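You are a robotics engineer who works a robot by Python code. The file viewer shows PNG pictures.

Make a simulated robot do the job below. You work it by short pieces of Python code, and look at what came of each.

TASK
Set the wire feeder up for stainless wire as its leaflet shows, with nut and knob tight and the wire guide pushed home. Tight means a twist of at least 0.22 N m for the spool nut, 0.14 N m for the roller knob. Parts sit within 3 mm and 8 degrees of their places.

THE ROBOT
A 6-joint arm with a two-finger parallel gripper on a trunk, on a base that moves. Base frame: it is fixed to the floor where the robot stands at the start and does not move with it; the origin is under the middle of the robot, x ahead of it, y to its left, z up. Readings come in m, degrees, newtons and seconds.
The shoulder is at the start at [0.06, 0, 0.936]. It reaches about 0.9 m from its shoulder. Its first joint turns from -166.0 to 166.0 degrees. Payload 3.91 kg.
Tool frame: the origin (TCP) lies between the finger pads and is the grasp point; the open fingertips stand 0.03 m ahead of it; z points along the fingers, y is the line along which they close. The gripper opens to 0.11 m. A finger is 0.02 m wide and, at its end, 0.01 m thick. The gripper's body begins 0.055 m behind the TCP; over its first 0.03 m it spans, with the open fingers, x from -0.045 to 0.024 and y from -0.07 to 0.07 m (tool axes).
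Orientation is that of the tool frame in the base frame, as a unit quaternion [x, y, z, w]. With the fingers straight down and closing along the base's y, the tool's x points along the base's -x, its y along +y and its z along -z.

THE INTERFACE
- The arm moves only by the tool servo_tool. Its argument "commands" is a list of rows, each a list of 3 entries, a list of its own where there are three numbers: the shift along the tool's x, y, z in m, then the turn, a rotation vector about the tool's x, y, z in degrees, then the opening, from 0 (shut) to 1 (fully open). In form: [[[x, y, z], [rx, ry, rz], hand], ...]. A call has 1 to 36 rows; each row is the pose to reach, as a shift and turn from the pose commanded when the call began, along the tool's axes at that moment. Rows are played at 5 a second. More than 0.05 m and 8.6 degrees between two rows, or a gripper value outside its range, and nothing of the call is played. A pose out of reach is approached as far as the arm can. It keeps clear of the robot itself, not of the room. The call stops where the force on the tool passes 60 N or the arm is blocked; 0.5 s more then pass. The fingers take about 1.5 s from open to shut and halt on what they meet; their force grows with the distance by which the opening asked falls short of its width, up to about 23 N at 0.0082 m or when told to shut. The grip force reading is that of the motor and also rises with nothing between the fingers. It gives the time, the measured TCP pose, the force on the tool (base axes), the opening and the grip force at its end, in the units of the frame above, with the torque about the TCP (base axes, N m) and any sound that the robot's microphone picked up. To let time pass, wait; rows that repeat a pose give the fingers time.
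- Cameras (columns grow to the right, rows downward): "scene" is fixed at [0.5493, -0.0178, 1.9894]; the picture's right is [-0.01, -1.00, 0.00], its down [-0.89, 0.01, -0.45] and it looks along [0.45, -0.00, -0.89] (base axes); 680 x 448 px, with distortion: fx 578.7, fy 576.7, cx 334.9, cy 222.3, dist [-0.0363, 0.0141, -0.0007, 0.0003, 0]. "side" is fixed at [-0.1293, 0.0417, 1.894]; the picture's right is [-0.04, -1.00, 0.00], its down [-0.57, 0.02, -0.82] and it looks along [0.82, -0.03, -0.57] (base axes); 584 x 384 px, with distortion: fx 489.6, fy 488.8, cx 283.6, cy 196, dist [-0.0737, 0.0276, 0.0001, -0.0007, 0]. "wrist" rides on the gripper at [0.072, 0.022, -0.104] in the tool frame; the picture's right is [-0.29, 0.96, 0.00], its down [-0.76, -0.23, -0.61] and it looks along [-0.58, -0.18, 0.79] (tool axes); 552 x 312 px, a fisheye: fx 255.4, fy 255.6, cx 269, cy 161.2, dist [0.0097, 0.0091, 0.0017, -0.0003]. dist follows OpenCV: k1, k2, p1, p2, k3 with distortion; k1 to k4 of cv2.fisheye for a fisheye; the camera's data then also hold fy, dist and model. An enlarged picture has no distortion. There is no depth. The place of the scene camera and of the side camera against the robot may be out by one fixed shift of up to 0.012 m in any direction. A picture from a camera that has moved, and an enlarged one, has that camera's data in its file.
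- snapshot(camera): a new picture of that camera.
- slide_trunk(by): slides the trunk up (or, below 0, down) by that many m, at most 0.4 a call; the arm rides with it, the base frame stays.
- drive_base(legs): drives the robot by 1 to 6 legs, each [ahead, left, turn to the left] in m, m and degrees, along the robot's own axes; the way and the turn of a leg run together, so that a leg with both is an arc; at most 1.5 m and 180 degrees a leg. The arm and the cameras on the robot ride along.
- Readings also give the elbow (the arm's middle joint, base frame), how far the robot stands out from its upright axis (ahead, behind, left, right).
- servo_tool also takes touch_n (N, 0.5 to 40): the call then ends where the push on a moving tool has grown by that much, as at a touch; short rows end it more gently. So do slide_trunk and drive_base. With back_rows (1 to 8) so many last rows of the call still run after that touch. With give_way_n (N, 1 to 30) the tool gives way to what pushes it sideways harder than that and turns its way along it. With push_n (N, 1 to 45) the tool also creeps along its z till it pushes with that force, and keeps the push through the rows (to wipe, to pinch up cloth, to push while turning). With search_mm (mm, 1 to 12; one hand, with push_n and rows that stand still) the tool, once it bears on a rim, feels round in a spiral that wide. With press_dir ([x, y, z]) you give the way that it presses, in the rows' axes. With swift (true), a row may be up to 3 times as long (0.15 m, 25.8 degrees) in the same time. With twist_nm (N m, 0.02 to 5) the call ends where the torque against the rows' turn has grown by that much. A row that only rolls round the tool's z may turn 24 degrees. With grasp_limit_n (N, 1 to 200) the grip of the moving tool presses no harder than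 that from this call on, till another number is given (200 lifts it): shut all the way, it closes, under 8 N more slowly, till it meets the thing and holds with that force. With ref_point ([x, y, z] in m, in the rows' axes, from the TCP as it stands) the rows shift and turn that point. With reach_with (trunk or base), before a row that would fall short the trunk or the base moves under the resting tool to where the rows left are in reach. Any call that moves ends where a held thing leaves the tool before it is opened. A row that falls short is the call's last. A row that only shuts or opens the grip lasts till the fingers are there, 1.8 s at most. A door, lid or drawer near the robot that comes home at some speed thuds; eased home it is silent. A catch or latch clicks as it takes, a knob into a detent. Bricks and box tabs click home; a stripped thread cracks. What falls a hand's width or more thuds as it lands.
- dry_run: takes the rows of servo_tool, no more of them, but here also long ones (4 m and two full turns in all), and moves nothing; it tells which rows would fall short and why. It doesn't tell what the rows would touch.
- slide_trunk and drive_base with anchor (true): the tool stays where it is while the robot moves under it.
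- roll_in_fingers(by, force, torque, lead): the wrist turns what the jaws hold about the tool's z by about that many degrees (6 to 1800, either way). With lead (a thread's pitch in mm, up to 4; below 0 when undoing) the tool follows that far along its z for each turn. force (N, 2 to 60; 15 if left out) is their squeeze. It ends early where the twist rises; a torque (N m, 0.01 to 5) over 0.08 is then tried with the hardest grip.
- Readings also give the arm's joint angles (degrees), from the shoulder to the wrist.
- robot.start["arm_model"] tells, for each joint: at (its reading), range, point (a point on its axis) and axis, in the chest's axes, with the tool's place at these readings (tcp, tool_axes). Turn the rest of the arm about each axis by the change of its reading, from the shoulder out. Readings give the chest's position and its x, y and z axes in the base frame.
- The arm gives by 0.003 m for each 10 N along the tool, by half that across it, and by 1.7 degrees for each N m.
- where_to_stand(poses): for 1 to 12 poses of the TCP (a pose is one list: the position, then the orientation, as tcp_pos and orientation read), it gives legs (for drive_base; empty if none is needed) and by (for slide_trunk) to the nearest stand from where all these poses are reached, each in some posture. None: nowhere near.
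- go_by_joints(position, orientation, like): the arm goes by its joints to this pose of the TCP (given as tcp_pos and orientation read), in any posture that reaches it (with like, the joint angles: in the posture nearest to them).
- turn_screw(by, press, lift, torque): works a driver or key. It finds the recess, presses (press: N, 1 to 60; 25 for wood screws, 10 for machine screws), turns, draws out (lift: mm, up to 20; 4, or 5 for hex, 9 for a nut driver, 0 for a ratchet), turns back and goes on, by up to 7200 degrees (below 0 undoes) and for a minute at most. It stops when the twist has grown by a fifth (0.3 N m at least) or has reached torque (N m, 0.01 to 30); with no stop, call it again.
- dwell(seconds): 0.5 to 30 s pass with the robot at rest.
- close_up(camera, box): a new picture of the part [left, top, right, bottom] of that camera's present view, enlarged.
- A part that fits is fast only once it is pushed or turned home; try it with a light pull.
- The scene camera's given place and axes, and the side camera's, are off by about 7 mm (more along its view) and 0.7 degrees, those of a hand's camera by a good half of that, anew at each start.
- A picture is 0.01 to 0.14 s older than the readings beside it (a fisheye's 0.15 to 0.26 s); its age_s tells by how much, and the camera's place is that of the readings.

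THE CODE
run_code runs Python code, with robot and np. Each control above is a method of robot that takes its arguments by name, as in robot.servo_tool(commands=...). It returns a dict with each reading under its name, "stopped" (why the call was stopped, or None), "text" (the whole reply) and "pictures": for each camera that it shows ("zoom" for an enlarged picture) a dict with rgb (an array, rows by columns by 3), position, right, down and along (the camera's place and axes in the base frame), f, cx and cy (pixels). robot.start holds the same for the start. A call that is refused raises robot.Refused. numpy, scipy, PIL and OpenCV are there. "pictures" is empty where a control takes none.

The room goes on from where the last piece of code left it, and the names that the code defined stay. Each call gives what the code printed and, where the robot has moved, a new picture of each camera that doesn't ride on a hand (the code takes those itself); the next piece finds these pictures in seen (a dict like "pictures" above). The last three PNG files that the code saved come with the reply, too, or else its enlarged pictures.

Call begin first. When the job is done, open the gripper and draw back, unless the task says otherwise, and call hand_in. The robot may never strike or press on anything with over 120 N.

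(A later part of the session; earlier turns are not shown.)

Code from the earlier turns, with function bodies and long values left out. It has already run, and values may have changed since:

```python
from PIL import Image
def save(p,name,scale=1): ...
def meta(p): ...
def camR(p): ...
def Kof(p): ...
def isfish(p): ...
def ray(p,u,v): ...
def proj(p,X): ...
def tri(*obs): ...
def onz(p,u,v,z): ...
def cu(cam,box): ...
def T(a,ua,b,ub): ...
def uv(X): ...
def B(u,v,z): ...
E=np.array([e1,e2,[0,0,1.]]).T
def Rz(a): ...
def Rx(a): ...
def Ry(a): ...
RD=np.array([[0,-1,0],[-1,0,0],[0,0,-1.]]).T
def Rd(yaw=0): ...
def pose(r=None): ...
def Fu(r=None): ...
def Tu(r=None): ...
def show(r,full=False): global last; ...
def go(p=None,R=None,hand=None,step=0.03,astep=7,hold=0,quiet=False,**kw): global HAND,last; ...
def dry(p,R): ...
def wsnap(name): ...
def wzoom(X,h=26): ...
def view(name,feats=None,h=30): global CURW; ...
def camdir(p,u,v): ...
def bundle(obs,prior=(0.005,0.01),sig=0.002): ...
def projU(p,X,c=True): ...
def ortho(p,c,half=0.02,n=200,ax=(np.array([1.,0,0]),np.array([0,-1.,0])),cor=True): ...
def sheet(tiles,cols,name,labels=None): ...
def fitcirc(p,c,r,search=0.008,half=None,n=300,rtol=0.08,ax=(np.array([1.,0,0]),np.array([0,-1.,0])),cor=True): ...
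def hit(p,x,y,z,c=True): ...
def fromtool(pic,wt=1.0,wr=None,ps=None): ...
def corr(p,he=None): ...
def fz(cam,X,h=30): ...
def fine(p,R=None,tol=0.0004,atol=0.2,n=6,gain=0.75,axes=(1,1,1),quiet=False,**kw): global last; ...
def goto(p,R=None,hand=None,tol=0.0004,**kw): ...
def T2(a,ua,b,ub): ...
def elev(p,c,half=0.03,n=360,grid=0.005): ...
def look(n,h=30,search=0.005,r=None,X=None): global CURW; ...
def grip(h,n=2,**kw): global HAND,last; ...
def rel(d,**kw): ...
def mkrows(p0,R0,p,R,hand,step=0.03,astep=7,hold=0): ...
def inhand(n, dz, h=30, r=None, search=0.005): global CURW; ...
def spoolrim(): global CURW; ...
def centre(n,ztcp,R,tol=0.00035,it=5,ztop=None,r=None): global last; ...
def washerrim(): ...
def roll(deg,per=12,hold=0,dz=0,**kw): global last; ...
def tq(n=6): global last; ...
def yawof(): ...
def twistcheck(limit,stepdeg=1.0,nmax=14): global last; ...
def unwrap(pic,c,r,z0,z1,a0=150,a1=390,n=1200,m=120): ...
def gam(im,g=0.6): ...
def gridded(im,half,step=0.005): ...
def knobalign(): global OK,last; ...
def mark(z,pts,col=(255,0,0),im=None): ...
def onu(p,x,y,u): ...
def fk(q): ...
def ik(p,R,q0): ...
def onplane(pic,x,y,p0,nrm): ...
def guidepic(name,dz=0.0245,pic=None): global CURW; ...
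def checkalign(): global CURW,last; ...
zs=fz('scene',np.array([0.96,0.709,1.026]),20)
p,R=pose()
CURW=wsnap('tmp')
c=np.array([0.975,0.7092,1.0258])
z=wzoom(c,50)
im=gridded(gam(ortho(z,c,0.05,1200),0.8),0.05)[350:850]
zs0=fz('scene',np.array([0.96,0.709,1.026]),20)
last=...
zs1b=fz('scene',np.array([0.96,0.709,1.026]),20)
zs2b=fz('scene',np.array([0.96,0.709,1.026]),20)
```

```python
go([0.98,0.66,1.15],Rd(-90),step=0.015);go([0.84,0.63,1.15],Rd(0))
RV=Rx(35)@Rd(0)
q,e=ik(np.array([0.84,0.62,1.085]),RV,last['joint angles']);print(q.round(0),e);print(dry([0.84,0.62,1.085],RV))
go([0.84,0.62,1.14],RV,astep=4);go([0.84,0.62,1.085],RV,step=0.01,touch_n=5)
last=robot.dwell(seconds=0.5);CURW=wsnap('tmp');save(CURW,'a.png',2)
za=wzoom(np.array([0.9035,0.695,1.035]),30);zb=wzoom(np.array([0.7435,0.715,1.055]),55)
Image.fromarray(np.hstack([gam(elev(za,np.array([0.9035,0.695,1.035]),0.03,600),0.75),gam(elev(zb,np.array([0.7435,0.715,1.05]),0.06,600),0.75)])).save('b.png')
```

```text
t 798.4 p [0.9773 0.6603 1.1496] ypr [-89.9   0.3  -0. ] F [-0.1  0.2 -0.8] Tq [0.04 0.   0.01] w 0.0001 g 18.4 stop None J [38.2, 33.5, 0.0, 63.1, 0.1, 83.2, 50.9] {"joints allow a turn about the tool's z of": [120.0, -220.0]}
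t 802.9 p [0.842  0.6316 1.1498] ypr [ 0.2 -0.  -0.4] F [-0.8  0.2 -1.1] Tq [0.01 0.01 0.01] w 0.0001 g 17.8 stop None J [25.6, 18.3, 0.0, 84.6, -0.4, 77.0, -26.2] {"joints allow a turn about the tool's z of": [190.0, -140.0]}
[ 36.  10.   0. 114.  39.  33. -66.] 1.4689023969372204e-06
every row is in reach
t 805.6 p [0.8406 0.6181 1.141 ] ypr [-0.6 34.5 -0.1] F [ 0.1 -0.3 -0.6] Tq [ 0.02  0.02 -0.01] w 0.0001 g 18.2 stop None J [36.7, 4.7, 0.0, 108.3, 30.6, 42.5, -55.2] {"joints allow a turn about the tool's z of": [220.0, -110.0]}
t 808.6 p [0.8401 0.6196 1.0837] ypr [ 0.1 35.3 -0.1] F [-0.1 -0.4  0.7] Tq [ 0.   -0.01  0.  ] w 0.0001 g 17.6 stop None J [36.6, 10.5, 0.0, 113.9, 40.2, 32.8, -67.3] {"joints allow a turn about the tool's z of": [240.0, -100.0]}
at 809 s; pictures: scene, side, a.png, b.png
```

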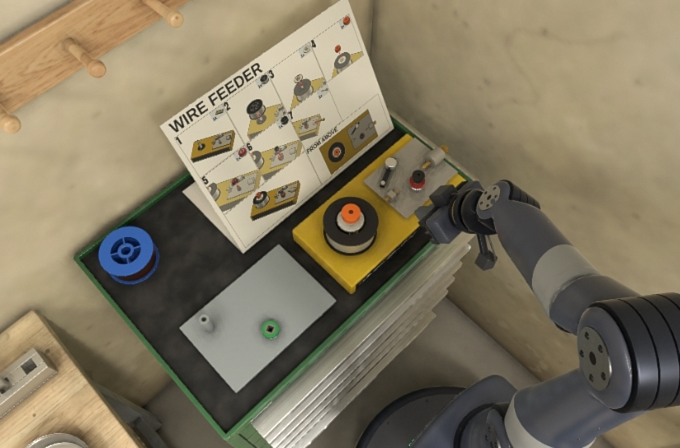

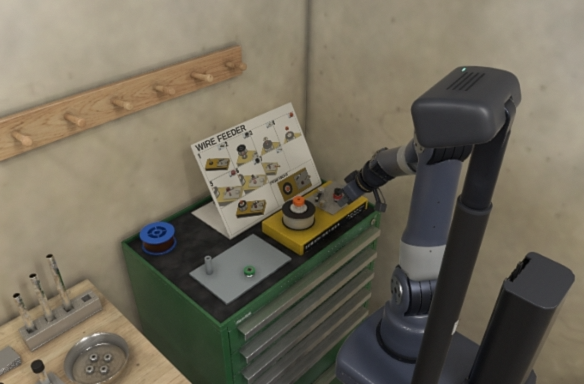

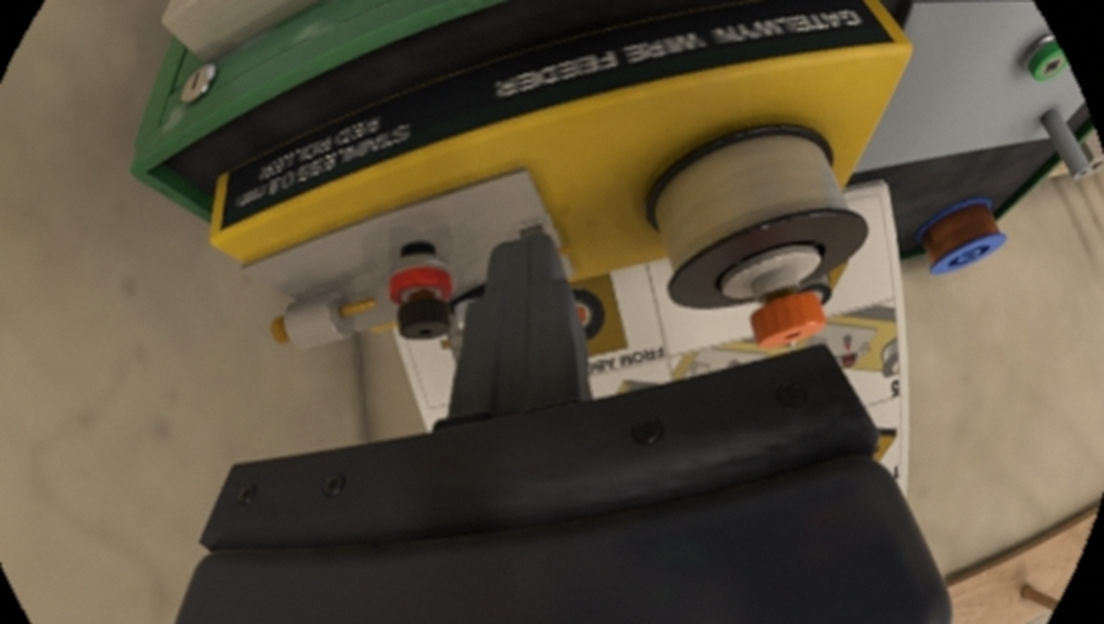

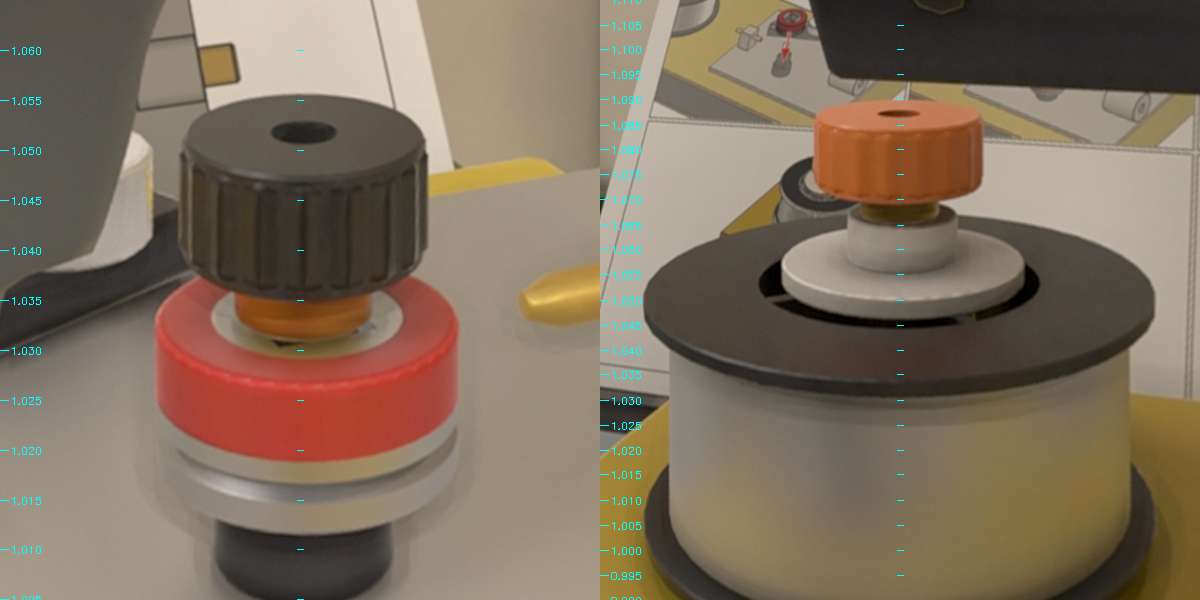

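```python
go([0.84,0.61,1.16],RV,step=0.015);go([0.85,0.60,1.25],Rd(0),astep=5);go([0.88,0.54,1.30],Rd(0),hand=1,hold=3)
last=robot.dwell(seconds=1)
save(cu('scene',[280,120,480,300]),'a.png',1.6);save(cu('scene',[80,210,350,400]),'b.png',1.4)
```

```text
t 811.6 p [0.8407 0.6103 1.1603] ypr [-0.  35.3 -0.1] F [ 0.4  0.3 -0.2] Tq [ 0.02 -0.02  0.02] w 0.0001 g 18.2 stop None J [37.7, 2.0, 0.0, 107.5, 30.0, 45.7, -55.0] {"joints allow a turn about the tool's z of": [220.0, -110.0]}
t 814.3 p [0.8486 0.6003 1.2492] ypr [0.3 0.  0.1] F [ 0.4 -0.3 -0.3] Tq [-0.04 -0.01  0.05] w 0.0001 g 17.9 stop None J [28.7, 12.1, 0.0, 74.6, 0.2, 93.3, -29.7] {"joints allow a turn about the tool's z of": [200.0, -140.0]}
t 816.4 p [0.8821 0.5408 1.3006] ypr [-0.1  0.   0.1] F [ 0.6 -0.3  0.3] Tq [-0.    0.01  0.  ] w 0.1096 g 0.1 stop None J [38.2, 7.5, 0.0, 71.0, 0.1, 101.5, -38.7] {'mean force': [-0.06, 0.0, 0.11], "joints allow a turn about the tool's z of": [210.0, -130.0]}
at 817 s; pictures: scene, side, a.png, b.png
```

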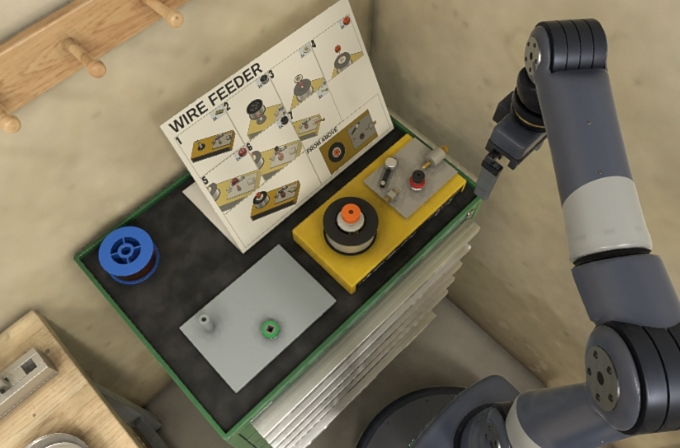

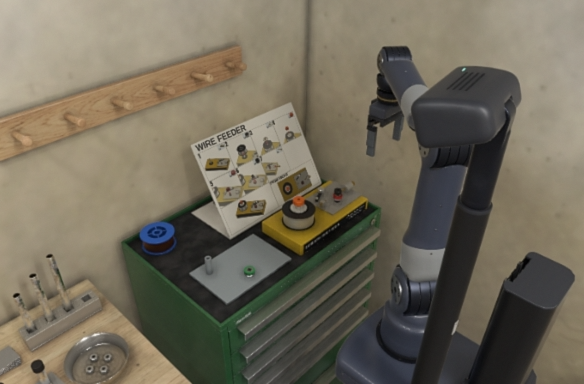

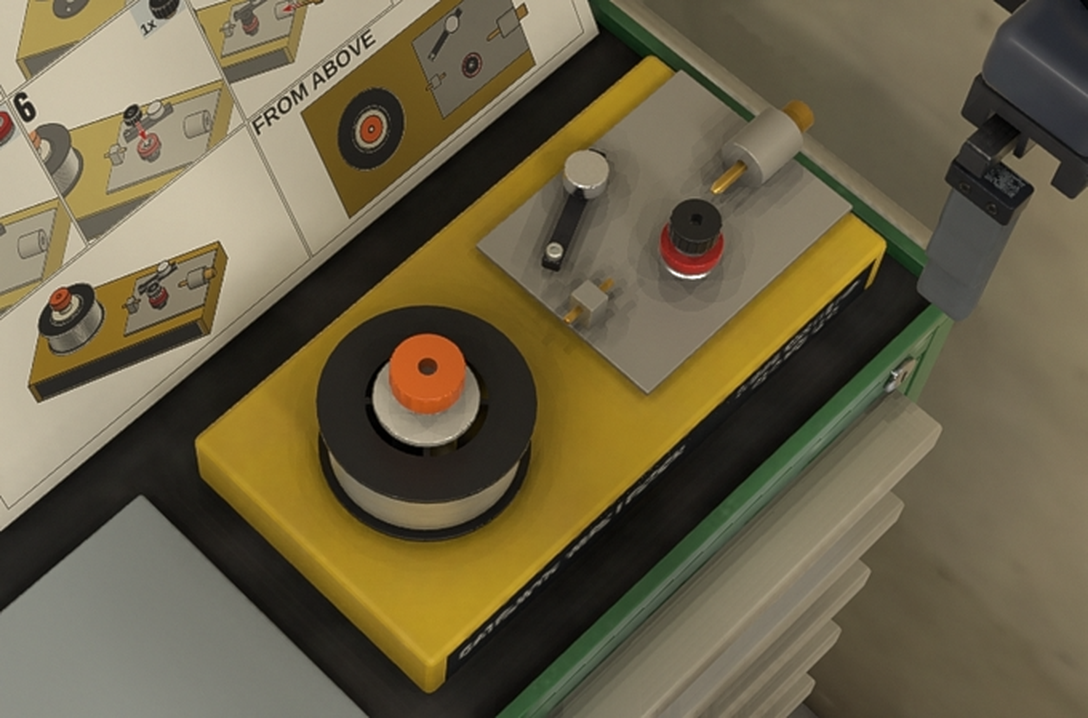

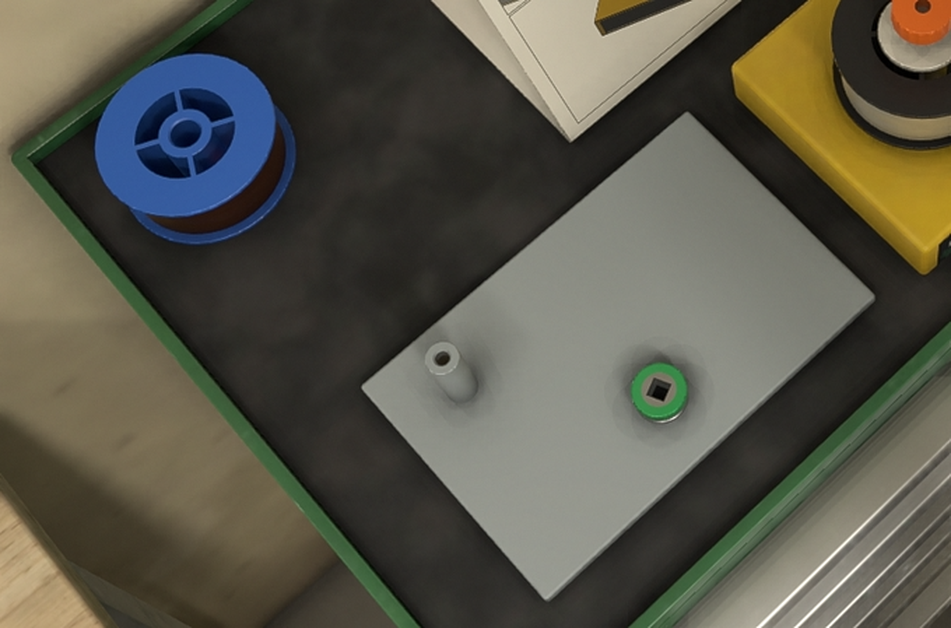

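Request:
hand_in()

```text
Handed in.
```

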